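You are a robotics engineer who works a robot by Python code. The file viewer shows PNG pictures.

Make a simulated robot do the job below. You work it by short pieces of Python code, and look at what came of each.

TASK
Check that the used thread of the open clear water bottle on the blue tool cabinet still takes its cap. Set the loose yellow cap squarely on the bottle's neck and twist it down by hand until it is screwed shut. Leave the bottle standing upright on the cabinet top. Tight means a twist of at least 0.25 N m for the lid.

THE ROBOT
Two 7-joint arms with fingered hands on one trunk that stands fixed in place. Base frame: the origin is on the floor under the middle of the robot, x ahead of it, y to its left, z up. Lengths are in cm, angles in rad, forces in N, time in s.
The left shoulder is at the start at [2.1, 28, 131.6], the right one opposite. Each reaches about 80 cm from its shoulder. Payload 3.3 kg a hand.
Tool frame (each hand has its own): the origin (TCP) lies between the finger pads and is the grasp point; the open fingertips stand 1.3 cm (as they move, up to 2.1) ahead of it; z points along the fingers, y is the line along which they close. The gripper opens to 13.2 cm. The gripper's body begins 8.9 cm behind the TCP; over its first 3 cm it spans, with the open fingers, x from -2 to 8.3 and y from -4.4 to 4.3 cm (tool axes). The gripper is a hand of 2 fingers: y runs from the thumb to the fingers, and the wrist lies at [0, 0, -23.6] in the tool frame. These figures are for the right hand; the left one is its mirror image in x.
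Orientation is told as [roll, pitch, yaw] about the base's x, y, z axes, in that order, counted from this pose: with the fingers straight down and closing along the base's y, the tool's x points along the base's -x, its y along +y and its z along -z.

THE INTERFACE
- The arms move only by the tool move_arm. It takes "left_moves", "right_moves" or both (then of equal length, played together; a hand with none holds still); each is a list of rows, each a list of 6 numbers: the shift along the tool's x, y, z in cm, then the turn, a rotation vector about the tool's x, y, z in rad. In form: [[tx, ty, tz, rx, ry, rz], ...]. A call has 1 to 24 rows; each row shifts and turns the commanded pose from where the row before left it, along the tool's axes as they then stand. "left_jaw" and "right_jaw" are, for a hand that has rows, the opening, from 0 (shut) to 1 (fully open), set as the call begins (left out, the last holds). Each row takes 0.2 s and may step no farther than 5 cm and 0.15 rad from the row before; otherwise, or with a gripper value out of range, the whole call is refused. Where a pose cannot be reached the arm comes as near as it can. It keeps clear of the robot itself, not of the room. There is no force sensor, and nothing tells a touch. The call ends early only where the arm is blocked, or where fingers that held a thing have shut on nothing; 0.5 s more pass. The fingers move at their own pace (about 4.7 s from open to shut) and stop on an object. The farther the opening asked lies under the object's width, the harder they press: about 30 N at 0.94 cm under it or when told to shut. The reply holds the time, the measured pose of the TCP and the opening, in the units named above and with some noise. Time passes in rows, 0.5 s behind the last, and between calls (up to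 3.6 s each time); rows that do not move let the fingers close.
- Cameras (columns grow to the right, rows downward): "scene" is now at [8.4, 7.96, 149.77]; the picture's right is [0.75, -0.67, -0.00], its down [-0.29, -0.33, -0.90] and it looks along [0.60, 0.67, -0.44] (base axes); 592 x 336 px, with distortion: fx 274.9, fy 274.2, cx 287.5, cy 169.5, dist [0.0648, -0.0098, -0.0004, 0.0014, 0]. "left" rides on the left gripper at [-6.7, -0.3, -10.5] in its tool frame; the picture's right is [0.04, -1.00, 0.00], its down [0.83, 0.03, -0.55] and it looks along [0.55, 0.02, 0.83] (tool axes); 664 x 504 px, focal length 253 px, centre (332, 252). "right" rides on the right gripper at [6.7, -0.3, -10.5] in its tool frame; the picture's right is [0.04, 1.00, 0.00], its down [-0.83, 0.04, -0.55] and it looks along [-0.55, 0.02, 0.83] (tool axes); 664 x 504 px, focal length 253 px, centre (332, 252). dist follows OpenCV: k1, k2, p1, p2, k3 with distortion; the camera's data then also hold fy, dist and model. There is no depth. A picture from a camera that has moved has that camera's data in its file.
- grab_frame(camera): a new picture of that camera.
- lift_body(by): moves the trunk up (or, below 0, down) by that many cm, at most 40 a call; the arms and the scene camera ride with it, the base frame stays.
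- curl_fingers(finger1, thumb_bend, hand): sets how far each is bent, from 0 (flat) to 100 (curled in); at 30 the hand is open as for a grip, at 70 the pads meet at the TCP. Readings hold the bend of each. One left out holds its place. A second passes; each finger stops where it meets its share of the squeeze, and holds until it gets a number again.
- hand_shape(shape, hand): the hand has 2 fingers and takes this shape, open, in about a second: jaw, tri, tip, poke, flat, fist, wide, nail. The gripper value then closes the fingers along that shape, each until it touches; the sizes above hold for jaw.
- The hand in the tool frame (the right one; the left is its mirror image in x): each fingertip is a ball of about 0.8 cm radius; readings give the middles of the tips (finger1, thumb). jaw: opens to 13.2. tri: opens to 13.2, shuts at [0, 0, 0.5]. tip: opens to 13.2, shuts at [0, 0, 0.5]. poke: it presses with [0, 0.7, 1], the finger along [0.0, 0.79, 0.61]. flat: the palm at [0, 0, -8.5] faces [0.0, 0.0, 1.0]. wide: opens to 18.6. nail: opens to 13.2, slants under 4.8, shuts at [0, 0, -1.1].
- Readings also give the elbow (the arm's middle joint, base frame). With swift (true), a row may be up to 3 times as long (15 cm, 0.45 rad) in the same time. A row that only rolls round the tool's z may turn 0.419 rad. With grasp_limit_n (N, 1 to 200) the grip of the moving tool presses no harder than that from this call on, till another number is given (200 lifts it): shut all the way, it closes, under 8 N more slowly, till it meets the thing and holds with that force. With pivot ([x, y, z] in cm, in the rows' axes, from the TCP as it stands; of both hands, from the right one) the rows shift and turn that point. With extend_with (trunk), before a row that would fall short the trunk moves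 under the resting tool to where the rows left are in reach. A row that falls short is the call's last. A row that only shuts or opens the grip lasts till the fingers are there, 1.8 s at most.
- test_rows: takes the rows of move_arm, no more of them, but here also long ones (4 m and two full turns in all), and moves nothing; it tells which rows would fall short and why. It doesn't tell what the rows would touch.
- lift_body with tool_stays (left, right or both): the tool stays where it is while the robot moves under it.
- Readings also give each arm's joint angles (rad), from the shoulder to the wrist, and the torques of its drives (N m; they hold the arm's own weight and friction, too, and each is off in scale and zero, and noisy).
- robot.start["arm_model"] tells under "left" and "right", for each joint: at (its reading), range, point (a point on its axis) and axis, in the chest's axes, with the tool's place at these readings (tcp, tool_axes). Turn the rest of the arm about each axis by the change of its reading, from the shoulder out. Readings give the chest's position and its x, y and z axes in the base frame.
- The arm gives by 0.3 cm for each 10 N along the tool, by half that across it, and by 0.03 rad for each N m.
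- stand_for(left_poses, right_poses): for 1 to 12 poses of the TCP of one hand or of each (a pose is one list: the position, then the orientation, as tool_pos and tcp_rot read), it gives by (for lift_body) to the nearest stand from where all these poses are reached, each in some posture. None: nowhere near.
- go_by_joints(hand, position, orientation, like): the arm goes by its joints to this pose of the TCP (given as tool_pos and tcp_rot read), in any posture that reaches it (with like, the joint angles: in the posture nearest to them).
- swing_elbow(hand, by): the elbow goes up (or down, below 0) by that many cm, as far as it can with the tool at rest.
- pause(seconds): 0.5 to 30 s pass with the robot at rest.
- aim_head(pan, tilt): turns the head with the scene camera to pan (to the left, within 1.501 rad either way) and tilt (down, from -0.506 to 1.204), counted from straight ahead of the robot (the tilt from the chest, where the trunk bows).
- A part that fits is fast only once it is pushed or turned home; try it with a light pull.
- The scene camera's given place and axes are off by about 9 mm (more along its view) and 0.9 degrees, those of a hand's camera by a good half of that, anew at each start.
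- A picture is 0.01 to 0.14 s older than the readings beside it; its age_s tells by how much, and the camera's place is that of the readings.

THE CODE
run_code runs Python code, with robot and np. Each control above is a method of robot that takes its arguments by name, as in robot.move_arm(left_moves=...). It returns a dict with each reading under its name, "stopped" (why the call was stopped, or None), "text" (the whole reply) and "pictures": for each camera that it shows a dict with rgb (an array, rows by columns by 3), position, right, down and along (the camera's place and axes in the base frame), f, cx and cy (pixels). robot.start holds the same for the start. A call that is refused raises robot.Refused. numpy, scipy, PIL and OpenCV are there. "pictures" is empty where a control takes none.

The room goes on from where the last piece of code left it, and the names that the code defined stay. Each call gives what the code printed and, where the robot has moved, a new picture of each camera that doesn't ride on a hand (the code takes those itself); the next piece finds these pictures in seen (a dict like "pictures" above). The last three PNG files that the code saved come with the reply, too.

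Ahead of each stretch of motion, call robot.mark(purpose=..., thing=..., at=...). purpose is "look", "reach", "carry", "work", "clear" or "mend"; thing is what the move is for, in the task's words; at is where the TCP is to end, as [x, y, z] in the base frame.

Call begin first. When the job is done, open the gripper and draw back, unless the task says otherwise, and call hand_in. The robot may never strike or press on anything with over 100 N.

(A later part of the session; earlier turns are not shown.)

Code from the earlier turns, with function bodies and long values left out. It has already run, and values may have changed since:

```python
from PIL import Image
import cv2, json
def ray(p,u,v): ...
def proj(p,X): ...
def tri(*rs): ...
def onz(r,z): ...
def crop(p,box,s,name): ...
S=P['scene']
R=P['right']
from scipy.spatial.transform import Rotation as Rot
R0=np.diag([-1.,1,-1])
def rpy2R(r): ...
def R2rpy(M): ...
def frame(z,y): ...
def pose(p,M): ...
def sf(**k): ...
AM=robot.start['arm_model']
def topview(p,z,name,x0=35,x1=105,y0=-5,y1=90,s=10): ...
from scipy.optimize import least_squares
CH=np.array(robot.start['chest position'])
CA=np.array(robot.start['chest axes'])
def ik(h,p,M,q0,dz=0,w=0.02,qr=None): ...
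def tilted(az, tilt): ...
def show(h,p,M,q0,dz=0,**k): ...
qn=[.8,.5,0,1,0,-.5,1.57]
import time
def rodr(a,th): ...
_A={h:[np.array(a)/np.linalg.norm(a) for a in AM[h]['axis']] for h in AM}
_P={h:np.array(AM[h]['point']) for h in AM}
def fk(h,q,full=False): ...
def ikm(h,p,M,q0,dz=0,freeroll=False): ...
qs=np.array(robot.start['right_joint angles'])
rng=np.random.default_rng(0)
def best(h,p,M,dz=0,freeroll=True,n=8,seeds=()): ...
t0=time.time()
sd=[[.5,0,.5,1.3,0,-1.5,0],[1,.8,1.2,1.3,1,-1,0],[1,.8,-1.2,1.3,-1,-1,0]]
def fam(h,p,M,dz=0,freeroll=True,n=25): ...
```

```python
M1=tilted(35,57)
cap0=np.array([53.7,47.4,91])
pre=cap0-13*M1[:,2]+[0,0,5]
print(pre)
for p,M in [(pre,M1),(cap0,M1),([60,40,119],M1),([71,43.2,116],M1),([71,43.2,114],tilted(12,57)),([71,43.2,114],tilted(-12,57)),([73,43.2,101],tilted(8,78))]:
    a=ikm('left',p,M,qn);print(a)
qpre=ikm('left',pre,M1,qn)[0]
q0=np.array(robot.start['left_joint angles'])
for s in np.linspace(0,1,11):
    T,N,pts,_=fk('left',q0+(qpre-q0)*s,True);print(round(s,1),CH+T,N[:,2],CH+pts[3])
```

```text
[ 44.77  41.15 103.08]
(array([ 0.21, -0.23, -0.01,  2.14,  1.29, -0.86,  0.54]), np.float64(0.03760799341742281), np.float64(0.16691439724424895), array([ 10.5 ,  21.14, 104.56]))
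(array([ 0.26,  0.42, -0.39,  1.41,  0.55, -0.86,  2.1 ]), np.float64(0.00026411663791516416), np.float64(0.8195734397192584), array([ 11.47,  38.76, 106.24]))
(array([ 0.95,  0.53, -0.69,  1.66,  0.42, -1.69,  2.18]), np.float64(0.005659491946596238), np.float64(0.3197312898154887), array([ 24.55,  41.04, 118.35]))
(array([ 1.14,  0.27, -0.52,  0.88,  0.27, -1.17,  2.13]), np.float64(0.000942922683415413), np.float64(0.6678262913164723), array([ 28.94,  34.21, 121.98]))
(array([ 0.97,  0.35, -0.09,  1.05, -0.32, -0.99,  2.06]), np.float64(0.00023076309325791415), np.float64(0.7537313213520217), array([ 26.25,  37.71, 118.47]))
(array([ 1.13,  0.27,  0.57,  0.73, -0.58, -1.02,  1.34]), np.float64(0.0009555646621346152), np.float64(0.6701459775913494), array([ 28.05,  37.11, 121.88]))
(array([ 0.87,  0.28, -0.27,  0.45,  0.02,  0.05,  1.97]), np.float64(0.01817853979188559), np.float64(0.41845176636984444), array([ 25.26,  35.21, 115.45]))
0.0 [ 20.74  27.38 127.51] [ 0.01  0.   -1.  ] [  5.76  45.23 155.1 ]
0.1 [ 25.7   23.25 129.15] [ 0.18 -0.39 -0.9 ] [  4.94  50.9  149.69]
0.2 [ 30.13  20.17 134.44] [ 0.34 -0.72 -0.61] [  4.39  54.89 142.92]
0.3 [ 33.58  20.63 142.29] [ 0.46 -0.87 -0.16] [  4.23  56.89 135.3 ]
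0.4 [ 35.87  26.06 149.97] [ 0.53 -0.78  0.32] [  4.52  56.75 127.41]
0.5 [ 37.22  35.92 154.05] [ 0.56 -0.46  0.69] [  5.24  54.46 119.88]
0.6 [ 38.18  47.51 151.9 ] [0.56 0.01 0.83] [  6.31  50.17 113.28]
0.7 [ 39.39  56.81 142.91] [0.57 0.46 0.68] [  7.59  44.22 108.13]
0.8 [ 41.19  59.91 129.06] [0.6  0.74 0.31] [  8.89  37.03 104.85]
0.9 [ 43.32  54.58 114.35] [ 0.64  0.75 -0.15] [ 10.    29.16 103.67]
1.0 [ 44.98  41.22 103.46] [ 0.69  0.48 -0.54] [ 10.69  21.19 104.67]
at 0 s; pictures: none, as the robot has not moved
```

```python
def mkrows(p0,M0,wps,step=3.5,astep=0.12,nmin=1):
    """straight legs through waypoints [(p,M)], rows in tool axes"""
    rows=[];p=np.array(p0,float);M=M0.copy()
    for wp in wps:
        p1,M1_=np.array(wp[0],float),wp[1]
        rv=Rot.from_matrix(M.T@M1_).as_rotvec()
        n=wp[2] if len(wp)>2 else max(nmin,int(np.ceil(max(np.linalg.norm(p1-p)/step,np.linalg.norm(rv)/astep))))
        d=(p1-p)/n
        for i in range(n):
            rows.append([float(x) for x in np.r_[M.T@d,rv/n]]);p=p+d;M=M@Rot.from_rotvec(rv/n).as_matrix()
    return rows
st=robot.start
pL=np.array(st['left_tool_pos']);ML=rpy2R(st['left_tcp_rot'])
rows=mkrows(pL,ML,[(pre,M1)])
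print(len(rows),robot.test_rows(left_moves=rows)['text'])
rows=mkrows(pL,ML,[(pre,M1,6),(cap0,M1,2),([56,40,119],M1,3),([71,43.2,116],M1,2),([71,43.2,114],tilted(12,57),2),([71,43.2,114],tilted(-12,57),2),([71,43.2,101],tilted(8,78),2),([41,-10,104],tilted(-42,78),5)])
print(len(rows),robot.test_rows(left_moves=rows)['text'])
for qr in ([.5,.9,-.8,2.1,0,-1.3,2.3],[.5,1.3,-.8,2.1,-1,-1,2.3],[.5,1.8,-.3,2.1,-1.3,0,0],[0,2.3,.5,2.1,-1.,1,-1.6]):
    q,e=ik('left',pre,M1,qr,qr=qr)
    dev=max(np.linalg.norm(CH+fk('left',q0+(q-q0)*s)[0]-(pL+(pre-pL)*s)) for s in np.linspace(0,1,11))
    print(q,e,dev,CH+fk('left',q,True)[2][3])
```

```text
11 left hand would fall short: row 3, 4, 5, 6, 7, 8, 9, 10, 11 (row 3: joint 2, 4 at its end (1 is at the shoulder); short by 1.1 cm and 0.035 rad; another posture of the arm reaches the last pose; with extend_with the robot looks for a place from which the rows are in reach)
left fingertips at the last pose, as now bent (base frame): [[40.8, 47.4, 103.0], [49.3, 35.2, 103.0]]
24 left hand would fall short: row 2, 3, 4, 5, 6, 7, 8, 9, 10, 12, 13, 14, 15, 16, 17, 18, 19, 20, 21, 22, 23, 24 (row 2: joint 2, 4 at its end (1 is at the shoulder); short by 3.6 cm and 0.122 rad; another posture of the arm reaches the last pose; with extend_with the robot looks for a place from which the rows are in reach)
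left fingertips at the last pose, as now bent (base frame): [[46.2, -4.8, 104.1], [36.3, -15.9, 104.1]]
[ 0.97  1.06 -1.63  2.18  0.52 -1.63  3.  ] 0.0004370506742781019 21.13600562497451 [ 15.78  51.97 122.31]
[ 0.97  1.06 -1.63  2.18  0.52 -1.63  3.  ] 0.0006053308574817439 21.136046562221704 [ 15.78  51.97 122.3 ]
[ 0.27  0.59 -0.18  2.14 -1.24 -1.68 -2.62] 0.0002757595078777928 16.961190197424227 [ 11.41  43.62 108.94]
[-1.15  2.57  0.54  2.17 -1.2  -0.95 -0.93] 3.258016966941907 5.9486105883619995 [ 26.07  42.55 139.92]
at 0 s; pictures: scene
```

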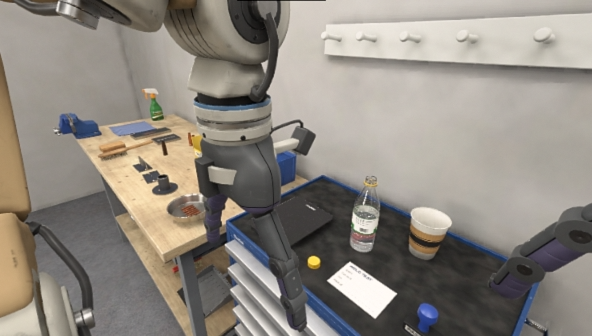

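```python
def ikfix(h,p,M,q0,j,val,dz=0):
    rg=np.array(AM[h]['range'])
    pc=CA@(np.array(p)-CH-[0,0,dz]);Mc=CA@M
    def f(q):
        T,N=fk(h,q)
        return np.r_[T-pc,30*Rot.from_matrix(N@Mc.T).as_rotvec(),3*(q[j]-val)]
    s=least_squares(f,np.clip(q0,rg[:,0]+1e-3,rg[:,1]-1e-3),bounds=(rg[:,0],rg[:,1]),max_nfev=80)
    return s.x,np.linalg.norm(s.fun[:6])
def segd(P_,a,b):
    t=np.clip((P_-a)@(b-a)/((b-a)@(b-a)),0,1);return np.linalg.norm(P_-a-t*(b-a))
for az,tl in ((20,57),(30,57),(30,45),(10,50)):
    M=tilted(az,tl);p=cap0-10*M[:,2]+[0,0,4]
    print(az,tl,p)
    for v in (.6,1,1.4,1.8,2.2,2.6):
        q,e=ikfix('left',p,M,[.2,.3,0,1.9,0,-1.2,v],6,v)
        Ts=[CH+fk('left',q0+(q-q0)*s)[0] for s in np.linspace(0,1,21)]
        print('  ',q,'%.2f dev %.1f zmin %.1f'%(e,max(segd(T,pL,p) for T in Ts),min(T[2] for T in Ts)),CH+fk('left',q,True)[2][3])
```

```text
20 57 [ 45.82  44.53 100.45]
   [ 0.24 -0.4   0.7   2.11  0.06 -1.11  0.97] 0.68 dev 35.8 zmin 101.0 [ 10.75  18.26 105.59]
   [ 0.23 -0.4   0.75  2.11 -0.09 -1.1   1.08] 0.13 dev 34.7 zmin 100.9 [ 10.45  18.37 105.45]
   [ 0.07 -0.19  0.54  2.11 -0.11 -1.09  1.4 ] 0.00 dev 30.2 zmin 100.9 [  6.59  23.98 103.17]
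   [-0.07  0.15  0.29  2.11 -0.06 -1.09  1.8 ] 0.00 dev 25.8 zmin 100.9 [  2.91  33.03 103.01]
   [-0.13  0.51  0.05  2.11 -0.01 -1.08  2.2 ] 0.00 dev 22.6 zmin 100.9 [  1.68  42.31 106.33]
   [-0.09  0.88 -0.23  2.11  0.04 -1.08  2.6 ] 0.00 dev 20.0 zmin 100.9 [  3.19  49.93 112.55]
30 57 [ 46.44  43.21 100.45]
   [ 0.21 -0.4   0.39  2.06  0.67 -0.91  0.72] 0.14 dev 37.1 zmin 100.9 [ 10.49  17.58 105.76]
   [ 0.09 -0.06  0.04  2.05  0.88 -0.99  1.  ] 0.00 dev 34.4 zmin 100.9 [  7.71  26.39 103.13]
   [ 0.11  0.42 -0.4   2.03  1.14 -1.14  1.4 ] 0.00 dev 32.7 zmin 100.9 [  7.76  38.79 105.24]
   [ 0.27  0.75 -0.81  2.02  1.2  -1.26  1.8 ] 0.00 dev 30.8 zmin 100.9 [ 10.    46.21 110.38]
   [ 0.43  0.93 -1.08  2.04  1.03 -1.33  2.2 ] 0.00 dev 27.8 zmin 100.9 [ 11.41  49.75 114.69]
   [ 0.54  1.04 -1.19  2.06  0.71 -1.36  2.6 ] 0.00 dev 23.9 zmin 100.9 [ 11.76  51.65 117.68]
30 45 [ 47.58  43.86 102.07]
   [ 0.36  0.36 -0.31  1.9   1.47 -1.45  0.9 ] 1.23 dev 42.2 zmin 101.8 [ 14.35  37.29 106.95]
   [ 0.41  0.55 -0.54  1.92  1.47 -1.57  1.17] 0.40 dev 40.4 zmin 102.3 [ 14.46  41.98 109.33]
   [ 0.37  0.59 -0.53  1.95  1.25 -1.57  1.4 ] 0.00 dev 38.0 zmin 102.5 [ 13.43  42.88 109.36]
   [ 0.23  0.51 -0.26  2.01  0.63 -1.54  1.8 ] 0.00 dev 33.2 zmin 102.5 [ 10.72  41.63 107.44]
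   [ 0.19  0.42 -0.02  2.03 -0.01 -1.53  2.2 ] 0.00 dev 28.6 zmin 102.5 [  9.8   39.9  106.25]
   [ 0.23  0.33  0.19  2.01 -0.65 -1.54  2.6 ] 0.00 dev 25.0 zmin 102.5 [ 11.03  37.97 105.83]
10 50 [ 46.16  46.07 101.43]
   [ 0.59 -0.4   1.07  2.06 -0.02 -1.46  0.6 ] 0.02 dev 45.6 zmin 101.9 [ 18.69  18.88 109.5 ]
   [ 0.64 -0.39  1.25  2.04 -0.58 -1.46  1.  ] 0.00 dev 43.2 zmin 101.8 [ 19.48  19.4  109.89]
   [ 0.68 -0.33  1.38  2.01 -1.09 -1.46  1.4 ] 0.00 dev 40.8 zmin 101.8 [ 20.51  21.27 110.09]
   [ 0.68 -0.24  1.38  1.96 -1.47 -1.45  1.78] 0.09 dev 37.4 zmin 101.8 [ 20.65  23.79 109.59]
   [ 0.41 -0.04  1.01  1.95 -1.47 -1.28  2.22] 0.47 dev 28.5 zmin 101.6 [ 15.12  29.29 105.65]
   [ 0.24  0.23  0.72  1.97 -1.43 -1.13  2.6 ] 0.00 dev 22.1 zmin 101.8 [ 10.84  36.34 105.19]
at 0 s; pictures: none, as the robot has not moved
```

```python
M1=tilted(20,57)
pre=cap0-11.5*M1[:,2]+[0,0,4.5]
robot.mark(purpose='reach',thing='yellow cap',at=[53.7,47.4,91])
r=robot.go_by_joints(hand='left',position=[float(x) for x in pre],orientation=[float(x) for x in R2rpy(M1)],like=[-0.13,0.62,-0.03,2.15,0,-1.1,2.3])
print(r['text'])
cmd={'left':(pre.copy(),M1.copy())}
LOG=[]
def snap(c,name=None,s=2):
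    r=robot.grab_frame(camera=c);p=r['pictures'][c];p['r']={k:v for k,v in r.items() if k not in('pictures',)}
    LOG.append((c,p))
    if name:
        im=Image.fromarray(p['rgb']); im.resize((im.width*s,im.height*s),Image.LANCZOS).save(name)
    return p
L1=snap('left','a.png')
print({k:v for k,v in L1.items() if k!='rgb'})
```

```text
t: 4.7
left_tool_pos: [44.67, 44.21, 101.82]
left_tcp_rot: [0.003, -0.991, 0.346]
left_width: 13.2
left_shape: jaw
left_bend: [30.0, 30.0]
left_fingertips: [[0.05, 7.35, 0.44], [0.0, -7.59, 0.46]]
left_joint angles: [-0.164, 0.606, 0.033, 2.206, -0.063, -1.154, 2.347]
left_joint torques: [3.26, 6.53, 3.12, 6.07, 0.71, 0.38, 0.07]
left_elbow: [0.89, 44.8, 107.3]
right_tool_pos: [28.48, 1.64, 135.43]
right_tcp_rot: [-0.001, 0.002, -0.003]
right_width: 13.18
right_shape: jaw
right_bend: [30.0, 30.0]
right_fingertips: [[0.06, 7.4, 0.48], [-0.01, -7.35, 0.47]]
right_joint angles: [2.552, -0.271, -2.264, 0.935, 1.408, 1.869, -2.438]
right_joint torques: [8.76, 6.25, 0.78, -4.75, 0.03, 0.06, 0.0]
right_elbow: [19.19, -18.32, 153.16]
trunk travel left (down, up): [-59.7, 16.3]
chest position: [0.48, 0.29, 131.62]
chest axes: [[1.0, 0.0, -0.0075], [0.0, 1.0, -0.0019], [0.0075, 0.0019, 1.0]]
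head pan, tilt: [0.843, 0.454]
{'position': array([ 39.86,  42.05, 113.22]), 'right': array([ 0.32, -0.95, -0.03]), 'down': array([-0.88, -0.28, -0.39]), 'along': array([ 0.36,  0.16, -0.92]), 'f': 253.0, 'cx': 332.0, 'cy': 252.0, 'age_s': 0.038, 'r': {'stopped': None, 'text': 'taken', 'taken': ''}}
at 5 s; pictures: scene, a.png
```

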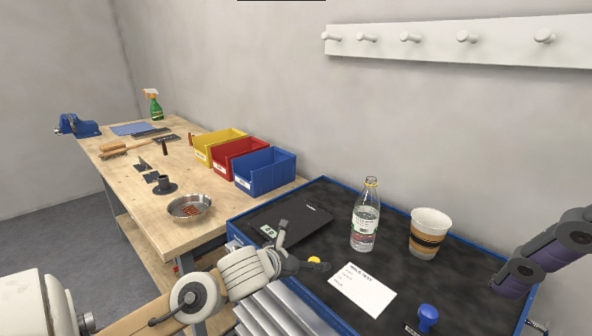

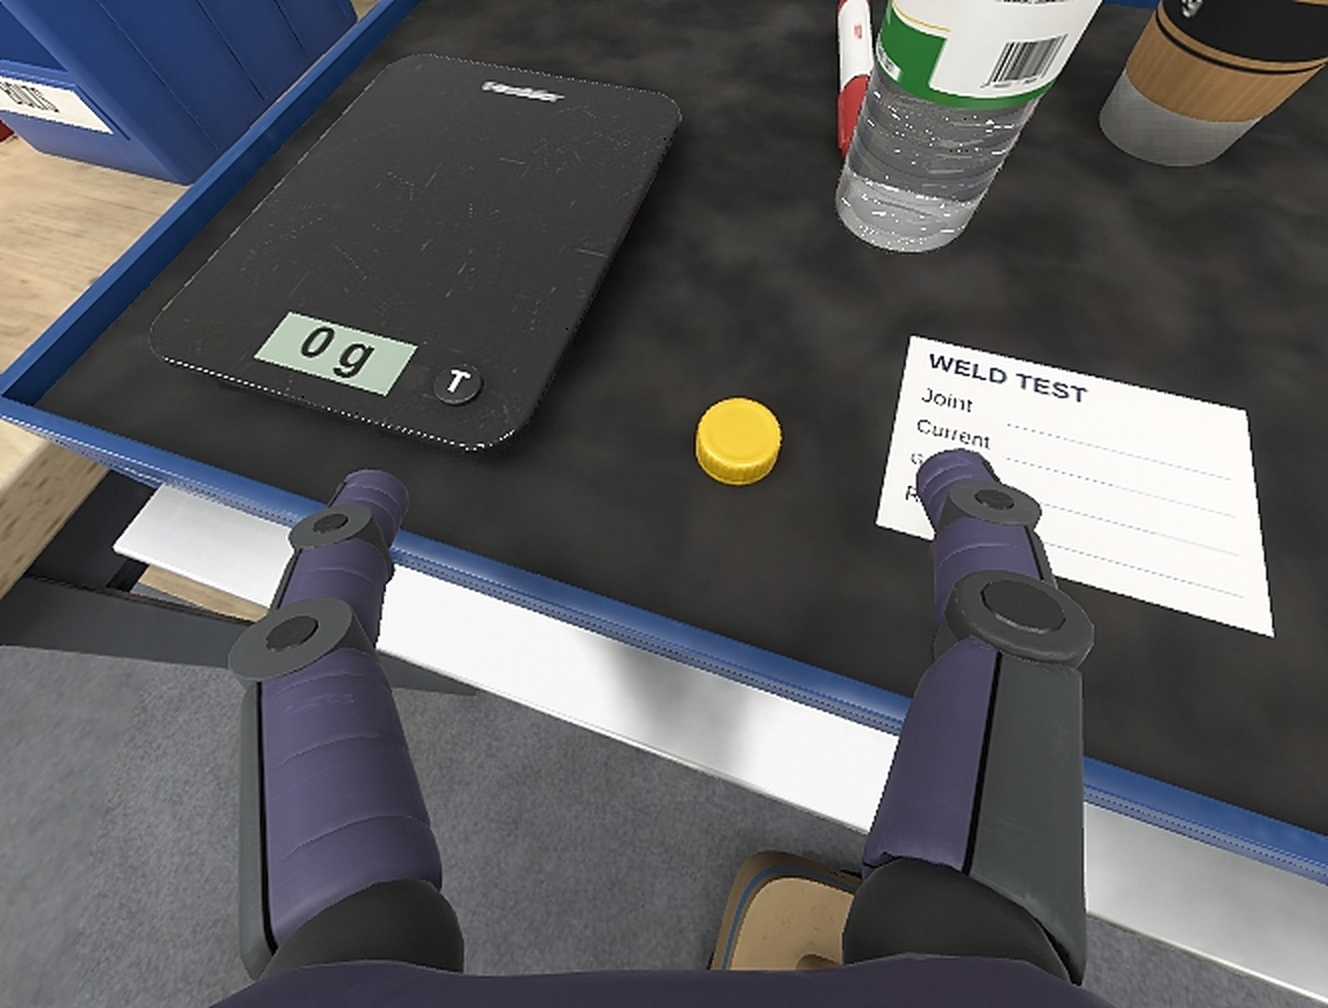

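```python
crop(L1,(335,185,405,255),12,'a.png')
crop(L1,(390,0,580,140),6,'b.png')
cc=[(455.3,167.8),(622.6,204.8),(636.6,318),(437.8,261.8)]
cs=[(290+420/7-.5,160+708/7-.5),(290+752/7-.5,160+936/7-.5),(376,318),(290+257/7-.5,160+845/7-.5)]
for a,b in zip(cc,cs): print(tri(ray(L1,*a),ray(S,*b)))
print(tri(ray(L1,*cc[1]),ray(R,419.2,264)),tri(ray(L1,*cc[2]),ray(R,428.5,231)))
for z in (89.5,90,90.5):
    X=np.array([onz(ray(L1,*a),z) for a in cc]);print(z,X[:,:2].ravel(),np.linalg.norm(X-np.roll(X,1,0),axis=1))
print('cap',tri(ray(L1,369.3,214),ray(S,313.5,260.3)),tri(ray(L1,369.3,214),ray(R,509.5,242)))
```

```text
(array([56.4 , 37.71, 96.82]), [0.02, 0.02])
(array([57.08, 25.03, 96.08]), [0.04, 0.04])
(array([48.25, 24.86, 95.91]), [0.04, 0.04])
(array([47.7 , 37.73, 96.5 ]), [0.29, 0.29])
(array([58.05, 24.15, 95.24]), [0.04, 0.04]) (array([48.7 , 24.14, 95.25]), [0.07, 0.07])
89.5 [63.74 35.78 63.78 18.46 51.42 18.45 51.43 35.77] [12.31 17.31 12.36 17.31]
90 [63.24 35.91 63.27 18.96 51.18 18.95 51.19 35.9 ] [12.05 16.95 12.09 16.95]
90.5 [62.74 36.04 62.77 19.46 50.93 19.45 50.94 36.03] [11.79 16.58 11.83 16.58]
cap (array([48.95, 43.13, 98.08]), [0.34, 0.34]) (array([50.58, 43.2 , 95.99]), [0.07, 0.07])
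at 5 s; pictures: a.png, b.png
```

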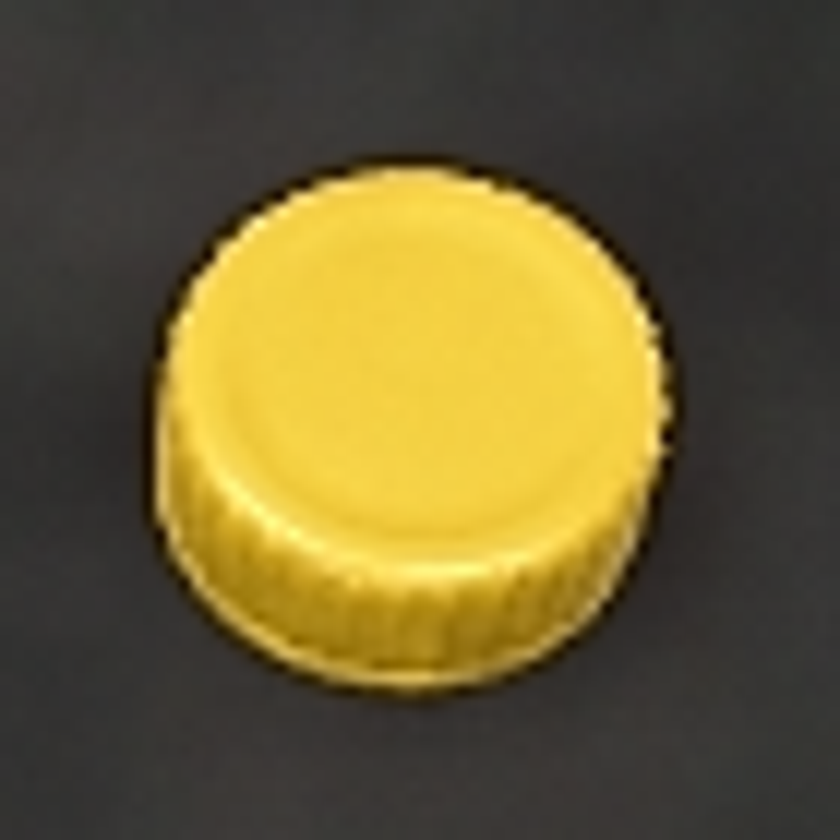

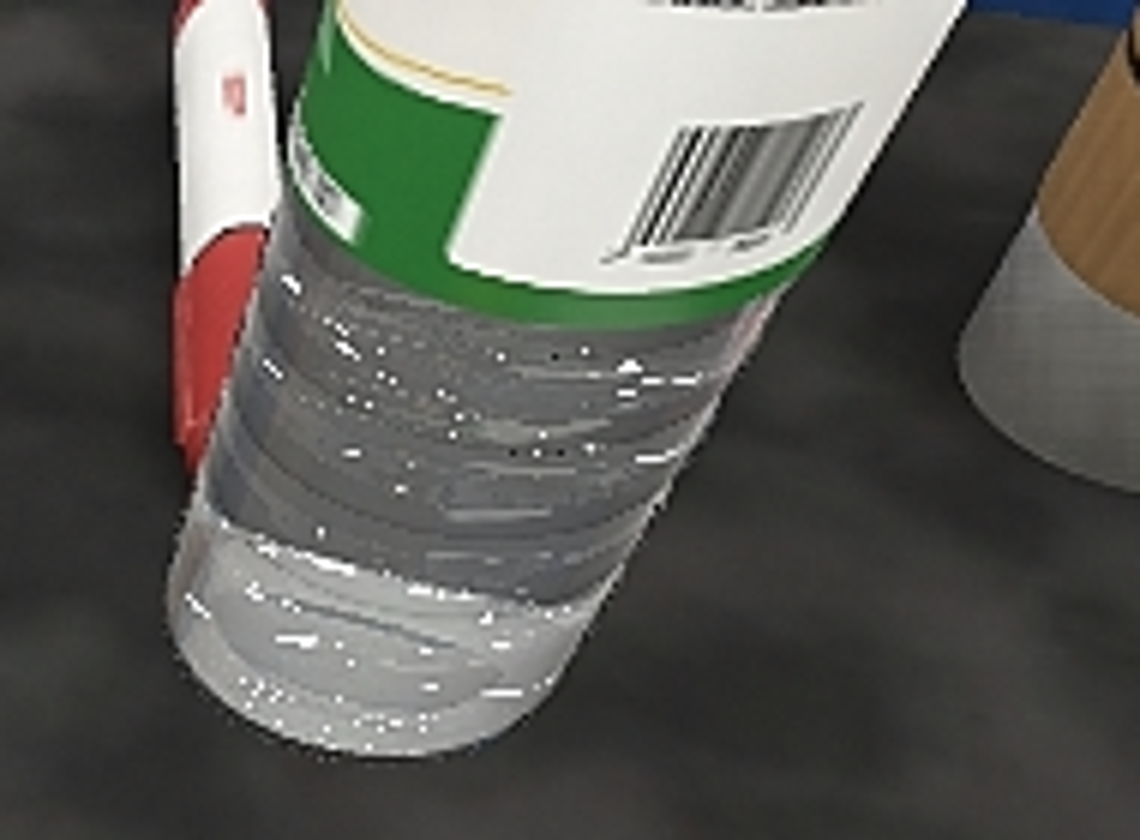

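```python
def orth(p):
    A=np.stack([p['right'],p['down'],p['along']],1);U,_,V=np.linalg.svd(A);return U@V
def corr(p,e):
    A=orth(p);q=dict(p);q['position']=np.array(p['position'])+A@e[:3];B=A@Rot.from_rotvec(e[3:]).as_matrix()
    q['right'],q['down'],q['along']=B.T;return q
SIG={'scene':np.r_[.55,.55,.9,[.010]*3],'left':np.r_[.3,.3,.45,[.006]*3],'right':np.r_[.3,.3,.45,[.006]*3]}
def subpix(p,pts,w=3):
    g=cv2.cvtColor(p['rgb'],cv2.COLOR_RGB2GRAY)
    return cv2.cornerSubPix(g,np.array(pts,np.float32).reshape(-1,1,2),(w,w),(-1,-1),(3,40,.01)).reshape(-1,2)
obs=[]
for i in range(4):
    obs+= [('left',L1,f'c{i}',cc[i],.5),('scene',S,f'c{i}',cs[i],.7)]
obs+=[('right',R,'c1',(419.2,264),.7),('right',R,'c2',(428.5,231),.7),('left',L1,'cap',(369.2,215.3),.5),('scene',S,'cap',(313.5,260.3),.7),('right',R,'cap',(509.3,242),.7),
 ('scene',S,'bl',(322.5,174.5),1),('right',R,'bl',(550,348.5),1),('scene',S,'fl',(226.5,221),1),('right',R,'fl',(660.5,217),1),
 ('left',L1,'d0',(145.5,155.5),.7),('left',L1,'d1',(208.7,173),.7),('left',L1,'d2',(192.7,197.7),.7),('left',L1,'d3',(126.5,178.3),.7),
 ('right',R,'d0',(320+1103/4-.5,180+271/4-.5),.7),('right',R,'d1',(320+993/4-.5,180+266/4-.5),.7),('right',R,'d2',(320+1016/4-.5,180+223/4-.5),.7),('right',R,'d3',(320+1129/4-.5,180+227/4-.5),.7)]
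def BA(obs,planes=(['c0','c1','c2','c3'],['d0','d1','d2','d3'])):
    names=sorted({o[2] for o in obs});cams=['scene','left','right']
    X0=[tri(*[ray(o[1],*o[3]) for o in obs if o[2]==n])[0] for n in names]
    def f(x):
        E=dict(zip(cams,x[:18].reshape(3,6)));X=dict(zip(names,x[18:].reshape(-1,3)));res=[E[c]/SIG[c] for c in cams];cache={}
        for c,p,n,uv,s in obs:
            if id(p) not in cache: cache[id(p)]=corr(p,E[c])
            res.append((proj(cache[id(p)],X[n])[0]-uv)/s)
        for pl in planes:
            z=np.array([X[n][2] for n in pl]);res.append((z-z.mean())/.02)
        return np.concatenate(res)
    s=least_squares(f,np.r_[np.zeros(18),np.ravel(X0)])
    sd=np.sqrt(np.diag(np.linalg.inv(s.jac.T@s.jac)))
    E=dict(zip(cams,s.x[:18].reshape(3,6)));X=dict(zip(names,s.x[18:].reshape(-1,3)))
    print('rms',np.sqrt(np.mean(s.fun**2)),'max',np.abs(s.fun).max())
    for c in cams: print(c,E[c][:3],np.degrees(E[c][3:]))
    for n,d in zip(names,sd[18:].reshape(-1,3)): print(n,X[n],'+-',d)
    return E,X
E,X=BA(obs)
```

```text
rms 0.43251671842789213 max 1.3115769458712279
scene [0.26 0.15 0.67] [-0.27  0.68  0.32]
left [-0.02  0.01  0.06] [-0.03  0.13  0.02]
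right [ 0.   -0.02 -0.29] [ 0.02  0.26 -0.22]
bl [88.1  73.11 96.49] +- [3.28 3.26 2.37]
c0 [57.67 37.34 95.49] +- [0.4  0.29 0.48]
c1 [57.7  24.41 95.49] +- [0.39 0.28 0.48]
c2 [48.49 24.4  95.49] +- [0.33 0.26 0.48]
c3 [48.48 37.35 95.49] +- [0.33 0.28 0.48]
cap [50.07 43.11 96.68] +- [0.35 0.31 0.5 ]
d0 [50.57 64.18 96.02] +- [0.53 0.92 0.77]
d1 [50.5  57.54 96.02] +- [0.51 0.71 0.77]
d2 [47.79 57.5  96.02] +- [0.44 0.7  0.77]
d3 [47.83 64.2  96.02] +- [0.45 0.92 0.77]
fl [42.11 72.48 96.86] +- [0.81 2.22 1.61]
at 5 s; pictures: none, as the robot has not moved
```

```python
def go(h,wps,jaw=None,step=3.5,astep=0.12,pr=True,**k):
    p,M=cmd[h];rows=mkrows(p,M,wps,step,astep)
    a={h+'_moves':rows}
    if jaw is not None: a[h+'_jaw']=float(jaw)
    r=robot.move_arm(**a,**k)
    cmd[h]=(np.array(wps[-1][0],float),wps[-1][1].copy())
    global last;last=r
    if pr or r['stopped']: rep(h,r)
    return r
def rep(h,r):
    p,M=cmd[h]
    print('t',r['t'],'stopped',r['stopped'],h,'pos',r[h+'_tool_pos'],'err',np.array(r[h+'_tool_pos'])-p,'roterr',np.round(Rot.from_matrix(rpy2R(r[h+'_tcp_rot'])@M.T).as_rotvec(),3).tolist(),'w',r[h+'_width'],'bend',r[h+'_bend'],'tips',r[h+'_fingertips'])
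    print('   q',r[h+'_joint angles'],'tau',r[h+'_joint torques'])
r=go('left',[([48.6,42.6,100.6],M1,4)],jaw=5.4/13.2)
print(r['text'])
L2=snap('left','a.png')
```

```text
t 6.0 stopped None left pos [48.52, 42.48, 100.54] err [-0.08 -0.12 -0.06] roterr [-0.002, 0.007, -0.005] w 7.25 bend [52.0, 45.0] tips [[0.0, 3.79, 0.49], [0.06, -4.66, 0.48]]
   q [0.003, 0.607, -0.185, 2.061, 0.169, -1.143, 2.211] tau [4.59, 6.0, 3.37, 6.32, 0.6, 0.49, 0.09]
t: 6.0
left_tool_pos: [48.52, 42.48, 100.54]
left_tcp_rot: [0.001, -0.988, 0.343]
left_width: 7.25
left_shape: jaw
left_bend: [52.0, 45.0]
left_fingertips: [[0.0, 3.79, 0.49], [0.06, -4.66, 0.48]]
left_joint angles: [0.003, 0.607, -0.185, 2.061, 0.169, -1.143, 2.211]
left_joint torques: [4.59, 6.0, 3.37, 6.32, 0.6, 0.49, 0.09]
left_elbow: [4.91, 43.96, 107.71]
right_tool_pos: [28.49, 1.64, 135.43]
right_tcp_rot: [-0.001, 0.002, -0.003]
right_width: 13.18
right_shape: jaw
right_bend: [30.0, 30.0]
right_fingertips: [[0.06, 7.4, 0.48], [-0.01, -7.35, 0.47]]
right_joint angles: [2.553, -0.271, -2.262, 0.937, 1.408, 1.869, -2.436]
right_joint torques: [9.26, 6.11, 0.95, -4.27, 0.04, -0.03, 0.11]
right_elbow: [19.11, -17.98, 153.58]
left joints allow a turn about the tool's z of: [6.283, -1.745]
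trunk travel left (down, up): [-59.7, 16.3]
chest position: [0.53, 0.28, 131.61]
chest axes: [[1.0, 0.0, -0.0079], [0.0, 1.0, -0.0019], [0.0079, 0.0019, 1.0]]
head pan, tilt: [0.843, 0.454]
at 6 s; pictures: scene, a.png
```

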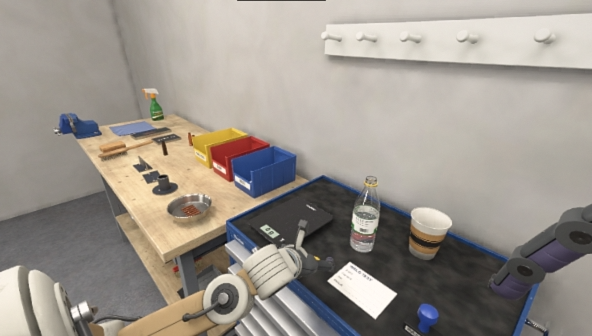

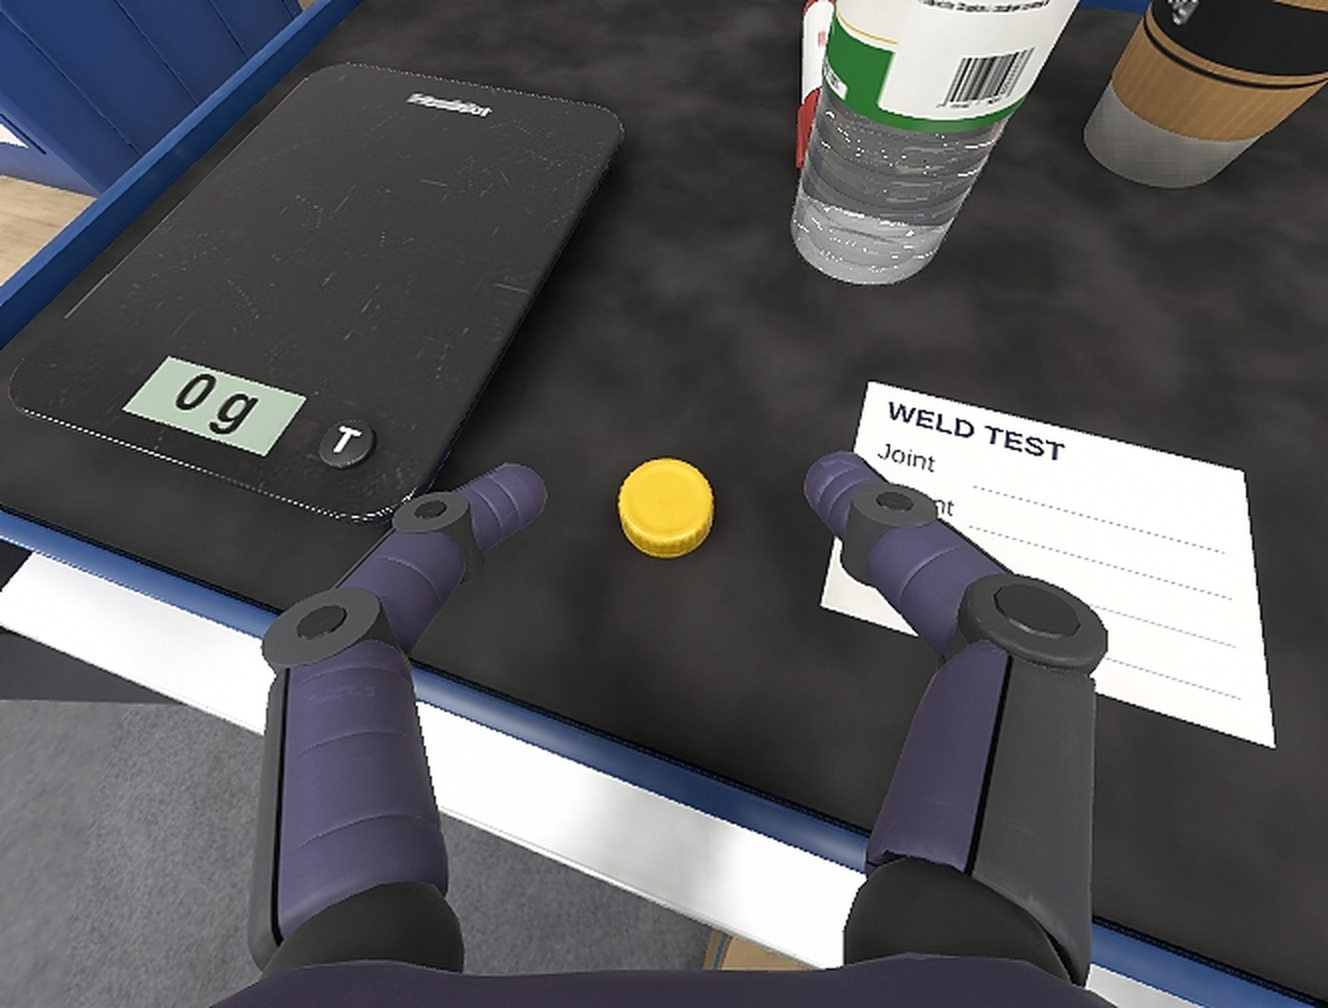

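```python
def snapn(c,n=6,name=None,s=2):
    ps=[robot.grab_frame(camera=c)['pictures'][c] for _ in range(n)]
    p=dict(ps[-1])
    for k in('position','right','down','along'): p[k]=np.mean([a[k] for a in ps],0)
    p['sd']=np.std([a['position'] for a in ps],0),np.std([a['along'] for a in ps],0)*1000
    p['rgb']=np.mean([a['rgb'] for a in ps],0).round().astype(np.uint8)
    if name:
        im=Image.fromarray(p['rgb']); im.resize((im.width*s,im.height*s),Image.LANCZOS).save(name)
    return p
L2b=snapn('left',8);print(L2b['position'],L2['position'],L2b['sd'])
def overlay(p,box,s,name,curves=(),pts=()):
    im=np.array(Image.fromarray(p['rgb']).crop(box).resize(((box[2]-box[0])*s,(box[3]-box[1])*s),Image.BICUBIC))
    T=lambda uv:((np.array(uv)-box[:2]+.5)*s-.5)
    cols=[(255,0,0),(0,255,0),(0,128,255),(255,0,255),(0,255,255)]
    for i,c in enumerate(curves): cv2.polylines(im,[(T(c)*16).astype(np.int32)],True,cols[i%5],1,cv2.LINE_AA,4)
    for u in pts: cv2.drawMarker(im,tuple(int(round(x)) for x in T(u)),(255,0,0),cv2.MARKER_CROSS,10,1)
    Image.fromarray(im).save(name)
def circ(c,r,n=(0,0,1),k=60):
    n=np.array(n,float);n/=np.linalg.norm(n);a=np.cross(n,[.3,.9,.1]);a/=np.linalg.norm(a);b=np.cross(n,a);t=np.linspace(0,2*np.pi,k,endpoint=False)
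    return np.array(c)+r*(np.outer(np.cos(t),a)+np.outer(np.sin(t),b))
def ball(p,c,r): return proj(p,circ(c,r,np.array(c)-p['position']))
Tp=np.array(r['left_tool_pos']);Tm=rpy2R(r['left_tcp_rot'])
print('cam in tool',Tm.T@(L2['position']-Tp),np.round(Tm.T@orth(L2),4).tolist())
overlay(L2,(200,200,470,310),5,'a.png',[ball(L2,Tp+Tm@np.array(t),.8) for t in r['left_fingertips']])
crop(L2b,(200,200,470,310),5,'b.png')
Tp1=np.array([44.67,44.21,101.82]);Tm1=rpy2R([0.003,-0.991,0.346])
overlay(L1,(140,200,530,290),4,'c.png',[ball(L1,Tp1+Tm1@np.array(t),.8) for t in [[0.05,7.35,0.44],[0.0,-7.59,0.46]]])
c1=subpix(L1,cc+[(145.5,155.5),(208.7,173),(192.7,197.7),(126.5,178.3)])
c2=subpix(L2b,[(434,190.5),(621.5,235),(637.5,373),(410,302),(84.7,178),(153,198),(133,227.5),(60.7,203.7)])
for a,b in zip(c1,c2): print(a,b,tri(ray(L1,*a),ray(L2b,*b)))
```

```text
[ 43.63  40.46 111.96] [ 43.63  40.47 111.97] (array([0., 0., 0.]), array([0., 0., 0.]))
cam in tool [ -6.64  -0.24 -10.7 ] [[0.0381, 0.8339, 0.5506], [-0.9993, 0.0304, 0.0231], [0.0025, -0.5511, 0.8344]]
[455.22 167.49] [434.15 190.19] (array([56.77, 37.56, 96.42]), [0.07, 0.07])
[621.89 204.82] [621.08 235.43] (array([56.1 , 26.03, 97.12]), [0.04, 0.04])
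[636.39 318.17] [636.31 373.21] (array([48.06, 25.27, 96.36]), [0.02, 0.02])
[437.51 261.44] [409.54 302.1 ] (array([48.1 , 37.55, 96.34]), [0.06, 0.06])
[144.42 155.48] [ 83.71 177.51] (array([49.27, 61.75, 97.98]), [0.07, 0.07])
[208.21 173.15] [152.56 198.4 ] (array([49.25, 55.85, 97.93]), [0.06, 0.06])
[192.26 197.48] [131.6  227.62] (array([46.86, 55.83, 97.95]), [0.07, 0.07])
[126.43 178.02] [ 60.43 204.26] (array([46.89, 61.71, 98.01]), [0.08, 0.08])
at 6 s; pictures: a.png, b.png, c.png
```

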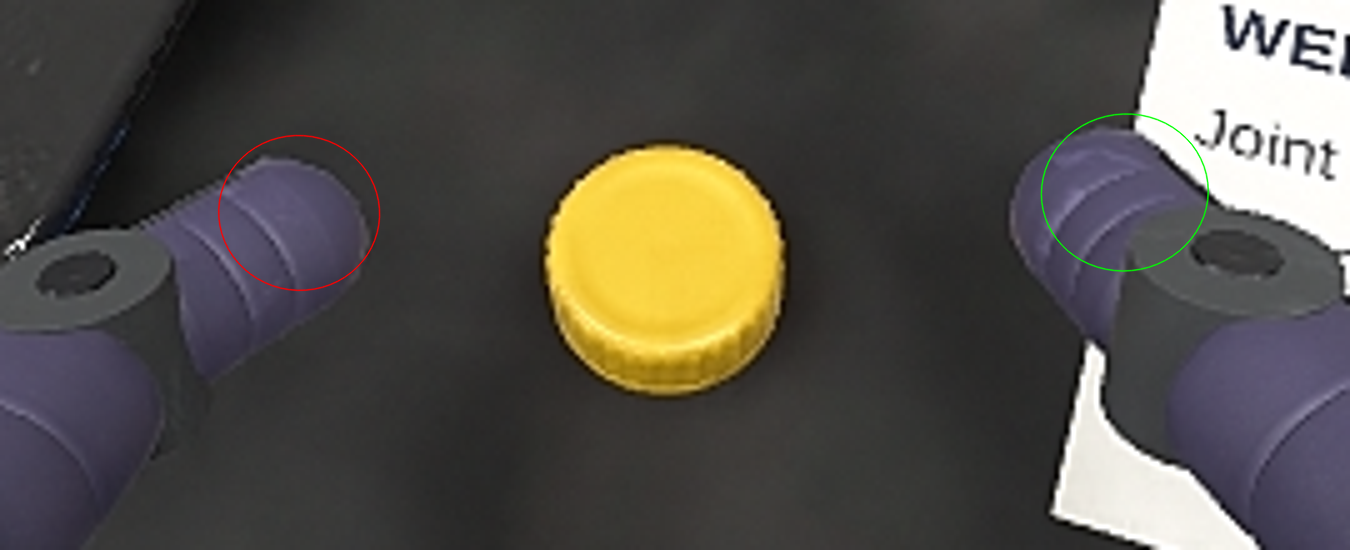

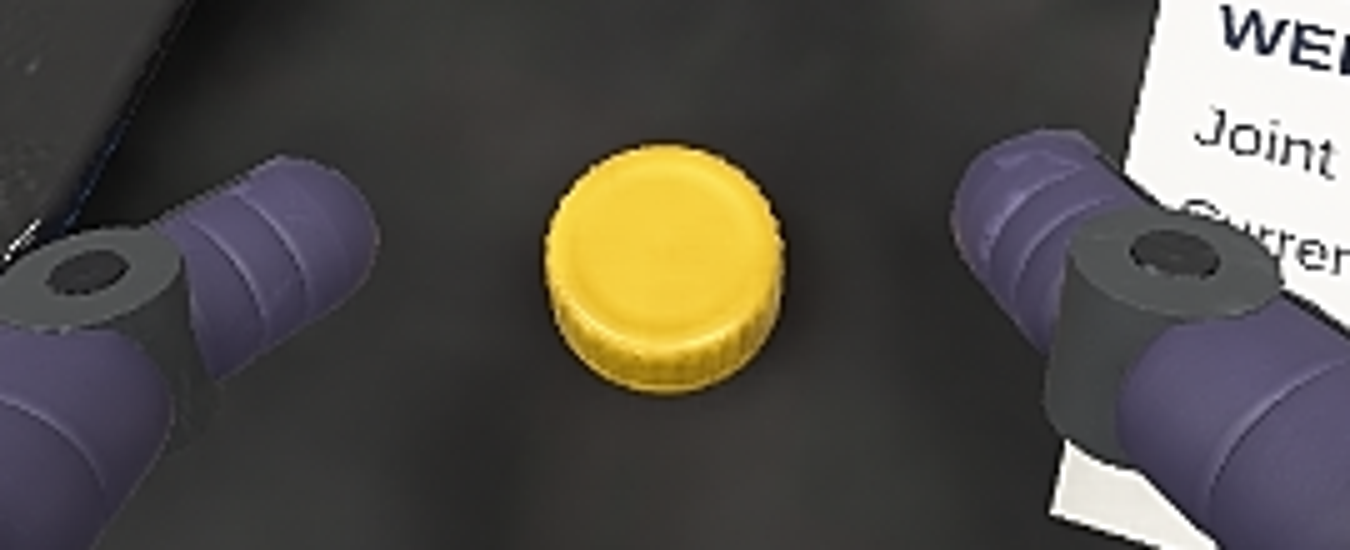

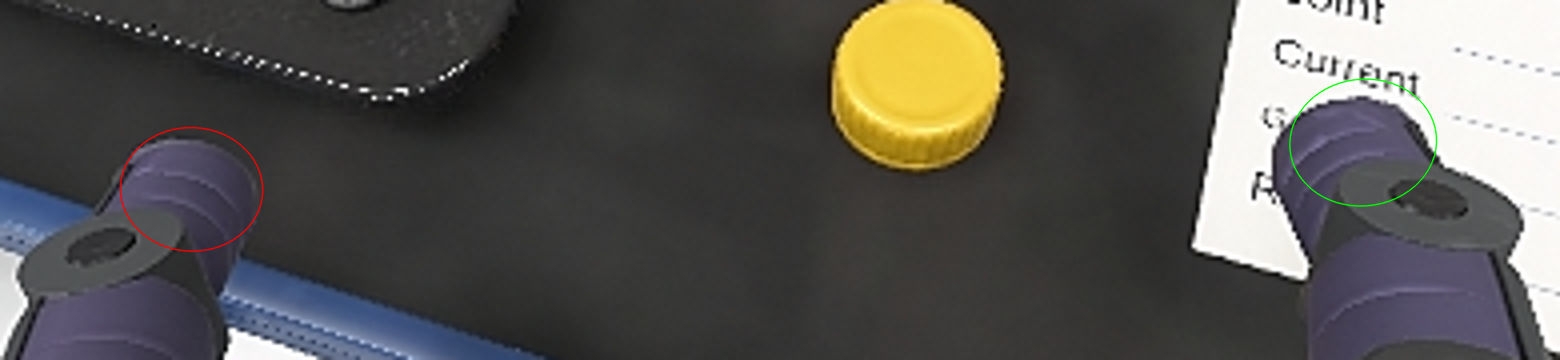

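```python
obs=[o for o in obs if not(o[0]=='left' and o[2]!='cap')]
nm=['c0','c1','c2','c3','d0','d1','d2','d3']
for n,a,b in zip(nm,c1,c2): obs+=[('left',L1,n,a,.35),('left',L2b,n,b,.35)]
obs+=[('left',L2b,'cap',(332.5,249.5),.5)]
known=[('left',L1,Tp1+Tm1@np.array([0,7.4,.46]),np.array([-1,3.]),1.5),('left',L1,Tp1+Tm1@np.array([0,-7.5,.46]),np.array([-2,4.5]),1.5),('left',L2,Tp+Tm@np.array([0,3.79,.48]),np.array([-2.5,4.5]),1.5)]
def BA(obs,planes=(['c0','c1','c2','c3'],['d0','d1','d2','d3']),known=(),pose_sig=(.03,.001)):
    names=sorted({o[2] for o in obs});cams=['scene','left','right']
    ids=list({id(o[1]):0 for o in obs});nv=len(ids)
    X0=[tri(*[ray(o[1],*o[3]) for o in obs if o[2]==n])[0] for n in names]
    ps=np.r_[[pose_sig[0]]*3,[pose_sig[1]]*3];k=18+6*nv
    def f(x):
        E=dict(zip(cams,x[:18].reshape(3,6)));V=dict(zip(ids,x[18:k].reshape(-1,6)));X=dict(zip(names,x[k:].reshape(-1,3)))
        res=[E[c]/SIG[c] for c in cams]+[v/ps for v in V.values()];cache={}
        for c,p,n,uv,s in obs:
            if id(p) not in cache: cache[id(p)]=corr(p,E[c]+V[id(p)])
            res.append((proj(cache[id(p)],X[n])[0]-uv)/s)
        for c,p,Y,d,s in known: res.append((proj(corr(p,E[c]),Y)[0]-proj(p,Y)[0]-d)/s)
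        for pl in planes:
            z=np.array([X[n][2] for n in pl]);res.append((z-z.mean())/.02)
        return np.concatenate(res)
    s=least_squares(f,np.r_[np.zeros(k),np.ravel(X0)])
    sd=np.sqrt(np.diag(np.linalg.inv(s.jac.T@s.jac)))
    E=dict(zip(cams,s.x[:18].reshape(3,6)));X=dict(zip(names,s.x[k:].reshape(-1,3)))
    print('rms',np.sqrt(np.mean(s.fun**2)),'max',np.abs(s.fun).max())
    for c in cams: print(c,E[c][:3],np.degrees(E[c][3:]))
    for n,d in zip(names,sd[k:].reshape(-1,3)): print(n,X[n],'+-',d)
    return E,X
E,X=BA(obs,known=known)
E,X=BA(obs,known=known,pose_sig=(.08,.002))
def ymask(p,box=None):
    a=p['rgb'].astype(float);m=((a[...,0]-a[...,2])>70)&((a[...,1]-a[...,2])>50)
    if box is not None:
        k=np.zeros_like(m);k[box[1]:box[3],box[0]:box[2]]=1;m&=k
    return m
def contour(p,box,thr=None,s=6):
    a=cv2.resize(p['rgb'][box[1]:box[3],box[0]:box[2]].astype(np.float32),None,fx=s,fy=s,interpolation=cv2.INTER_CUBIC)
    y=(a[...,0]+a[...,1])/2-a[...,2]
    m=(y>(thr or 0.45*np.percentile(y,98))).astype(np.uint8)
    c=max(cv2.findContours(m,cv2.RETR_EXTERNAL,cv2.CHAIN_APPROX_NONE)[0],key=len)[:,0]
    return ((c+.5)/s-.5+box[:2])[::8]
def cylhull(p,c,r,h,n=(0,0,1),bev=.12):
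    n=np.array(n,float);n=n/np.linalg.norm(n);c=np.array(c)
    Q=np.vstack([circ(c,r,n,120),circ(c+n*(h-bev),r,n,120),circ(c+n*h,r-bev,n,120)])
    return cv2.convexHull(proj(p,Q).astype(np.float32))
def hres(H,pts): return np.array([cv2.pointPolygonTest(H,(float(u),float(v)),True) for u,v in pts])
A1,A2=corr(L1,E['left']),corr(L2b,E['left'])
zt=X['c0'][2]
for A,box in((A1,(340,190,400,250)),(A2,(300,220,365,285))):
    k=contour(A,box)
    s=least_squares(lambda x:hres(cylhull(A,[x[0],x[1],zt],x[2],x[3]),k),[49.8,43,1.5,1.3],diff_step=1e-3)
    print(s.x,np.std(s.fun))
```

```text
rms 0.5722807064625621 max 1.8161205265691345
scene [0.31 0.15 1.02] [-0.19  0.7   0.36]
left [ 0.07 -0.24 -0.04] [-0.21  0.1   0.07]
right [ 0.24  0.01 -0.18] [-0.03  0.27 -0.15]
bl [87.78 72.79 96.9 ] +- [3.21 3.2  2.28]
c0 [57.58 37.33 95.8 ] +- [0.14 0.07 0.16]
c1 [57.56 24.54 95.8 ] +- [0.15 0.14 0.16]
c2 [48.48 24.51 95.8 ] +- [0.1  0.13 0.16]
c3 [48.51 37.34 95.8 ] +- [0.08 0.06 0.16]
cap [49.96 43.   97.12] +- [0.11 0.07 0.21]
d0 [49.58 61.98 97.84] +- [0.12 0.21 0.19]
d1 [49.53 55.95 97.84] +- [0.11 0.16 0.19]
d2 [47.13 55.96 97.84] +- [0.09 0.16 0.19]
d3 [47.17 61.98 97.84] +- [0.11 0.21 0.19]
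fl [42.11 72.11 97.3 ] +- [0.73 2.15 1.51]
rms 0.4997910528151415 max 1.5931459504979884
scene [0.3  0.13 0.82] [-0.19  0.68  0.31]
left [ 0.08 -0.22 -0.03] [-0.08  0.07 -0.03]
right [ 0.09  0.03 -0.32] [-0.05  0.26 -0.19]
bl [87.56 72.56 97.12] +- [3.19 3.18 2.27]
c0 [57.7  37.33 95.7 ] +- [0.16 0.09 0.18]
c1 [57.7  24.47 95.7 ] +- [0.17 0.16 0.18]
c2 [48.56 24.44 95.7 ] +- [0.12 0.15 0.18]
c3 [48.57 37.33 95.7 ] +- [0.1  0.08 0.18]
cap [50.03 43.02 97.02] +- [0.13 0.09 0.23]
d0 [49.65 62.23 97.67] +- [0.16 0.3  0.24]
d1 [49.61 56.13 97.67] +- [0.15 0.22 0.24]
d2 [47.18 56.13 97.67] +- [0.12 0.22 0.24]
d3 [47.21 62.22 97.67] +- [0.14 0.3  0.24]
fl [42.   71.95 97.43] +- [0.73 2.14 1.51]
[50.17 43.08  1.56  1.28] 0.17237572158490475
[49.96 43.02  1.54  1.33] 0.17082978980676397
at 6 s; pictures: none, as the robot has not moved
```

```python
g=np.array([49.9,43.05,96.8])-0.5*M1[:,2]
r=go('left',[(g+[0,0,.8],M1,3),(g,M1,2)],jaw=4.8/13.2)
L3=snapn('left',4,'a.png')
A3=corr(L3,E['left']);Tp=np.array(r['left_tool_pos']);Tm=rpy2R(r['left_tcp_rot'])
print('cam in tool',Tm.T@(L3['position']-Tp))
k3=contour(L3,(290,205,380,300));k1=contour(L1,(340,190,400,250));k2=contour(L2b,(300,220,365,285))
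s=least_squares(lambda x:np.concatenate([hres(cylhull(A,x[:3],x[3],x[4]),k) for A,k in((A1,k1),(A2,k2),(A3,k3))]),[49.8,43,95.8,1.5,1.3],diff_step=1e-4);print(s.x,np.std(s.fun))
s=least_squares(lambda x:np.concatenate([hres(cylhull(A,x[:3],x[3],x[4]),k) for A,k in((A2,k2),(A3,k3))]),[49.8,43,95.8,1.5,1.3],diff_step=1e-4);print(s.x,np.std(s.fun))
print([Tp+Tm@np.array(t) for t in r['left_fingertips']])
overlay(A3,(200,200,470,310),5,'b.png',[ball(A3,Tp+Tm@np.array(t),.8) for t in r['left_fingertips']])
```

```text
t 7.8 stopped None left pos [49.48, 42.79, 97.27] err [-0.03 -0.12  0.2 ] roterr [-0.001, 0.001, -0.003] w 4.8 bend [56.0, 55.0] tips [[0.05, 3.05, 0.5], [-0.02, -3.32, 0.62]]
   q [0.016, 0.599, -0.257, 1.929, 0.241, -1.014, 2.199] tau [3.91, 5.26, 2.04, 3.82, 0.3, -0.03, -0.02]
cam in tool [ -6.73  -0.21 -10.63]
[49.86 43.   96.13  1.5   1.33] 0.6700724110781506
[49.4  42.79 97.25  1.37  1.27] 0.5825095265404783
[array([48.81, 45.79, 96.95]), array([51.11, 39.85, 96.95])]
at 8 s; pictures: scene, a.png, b.png
```

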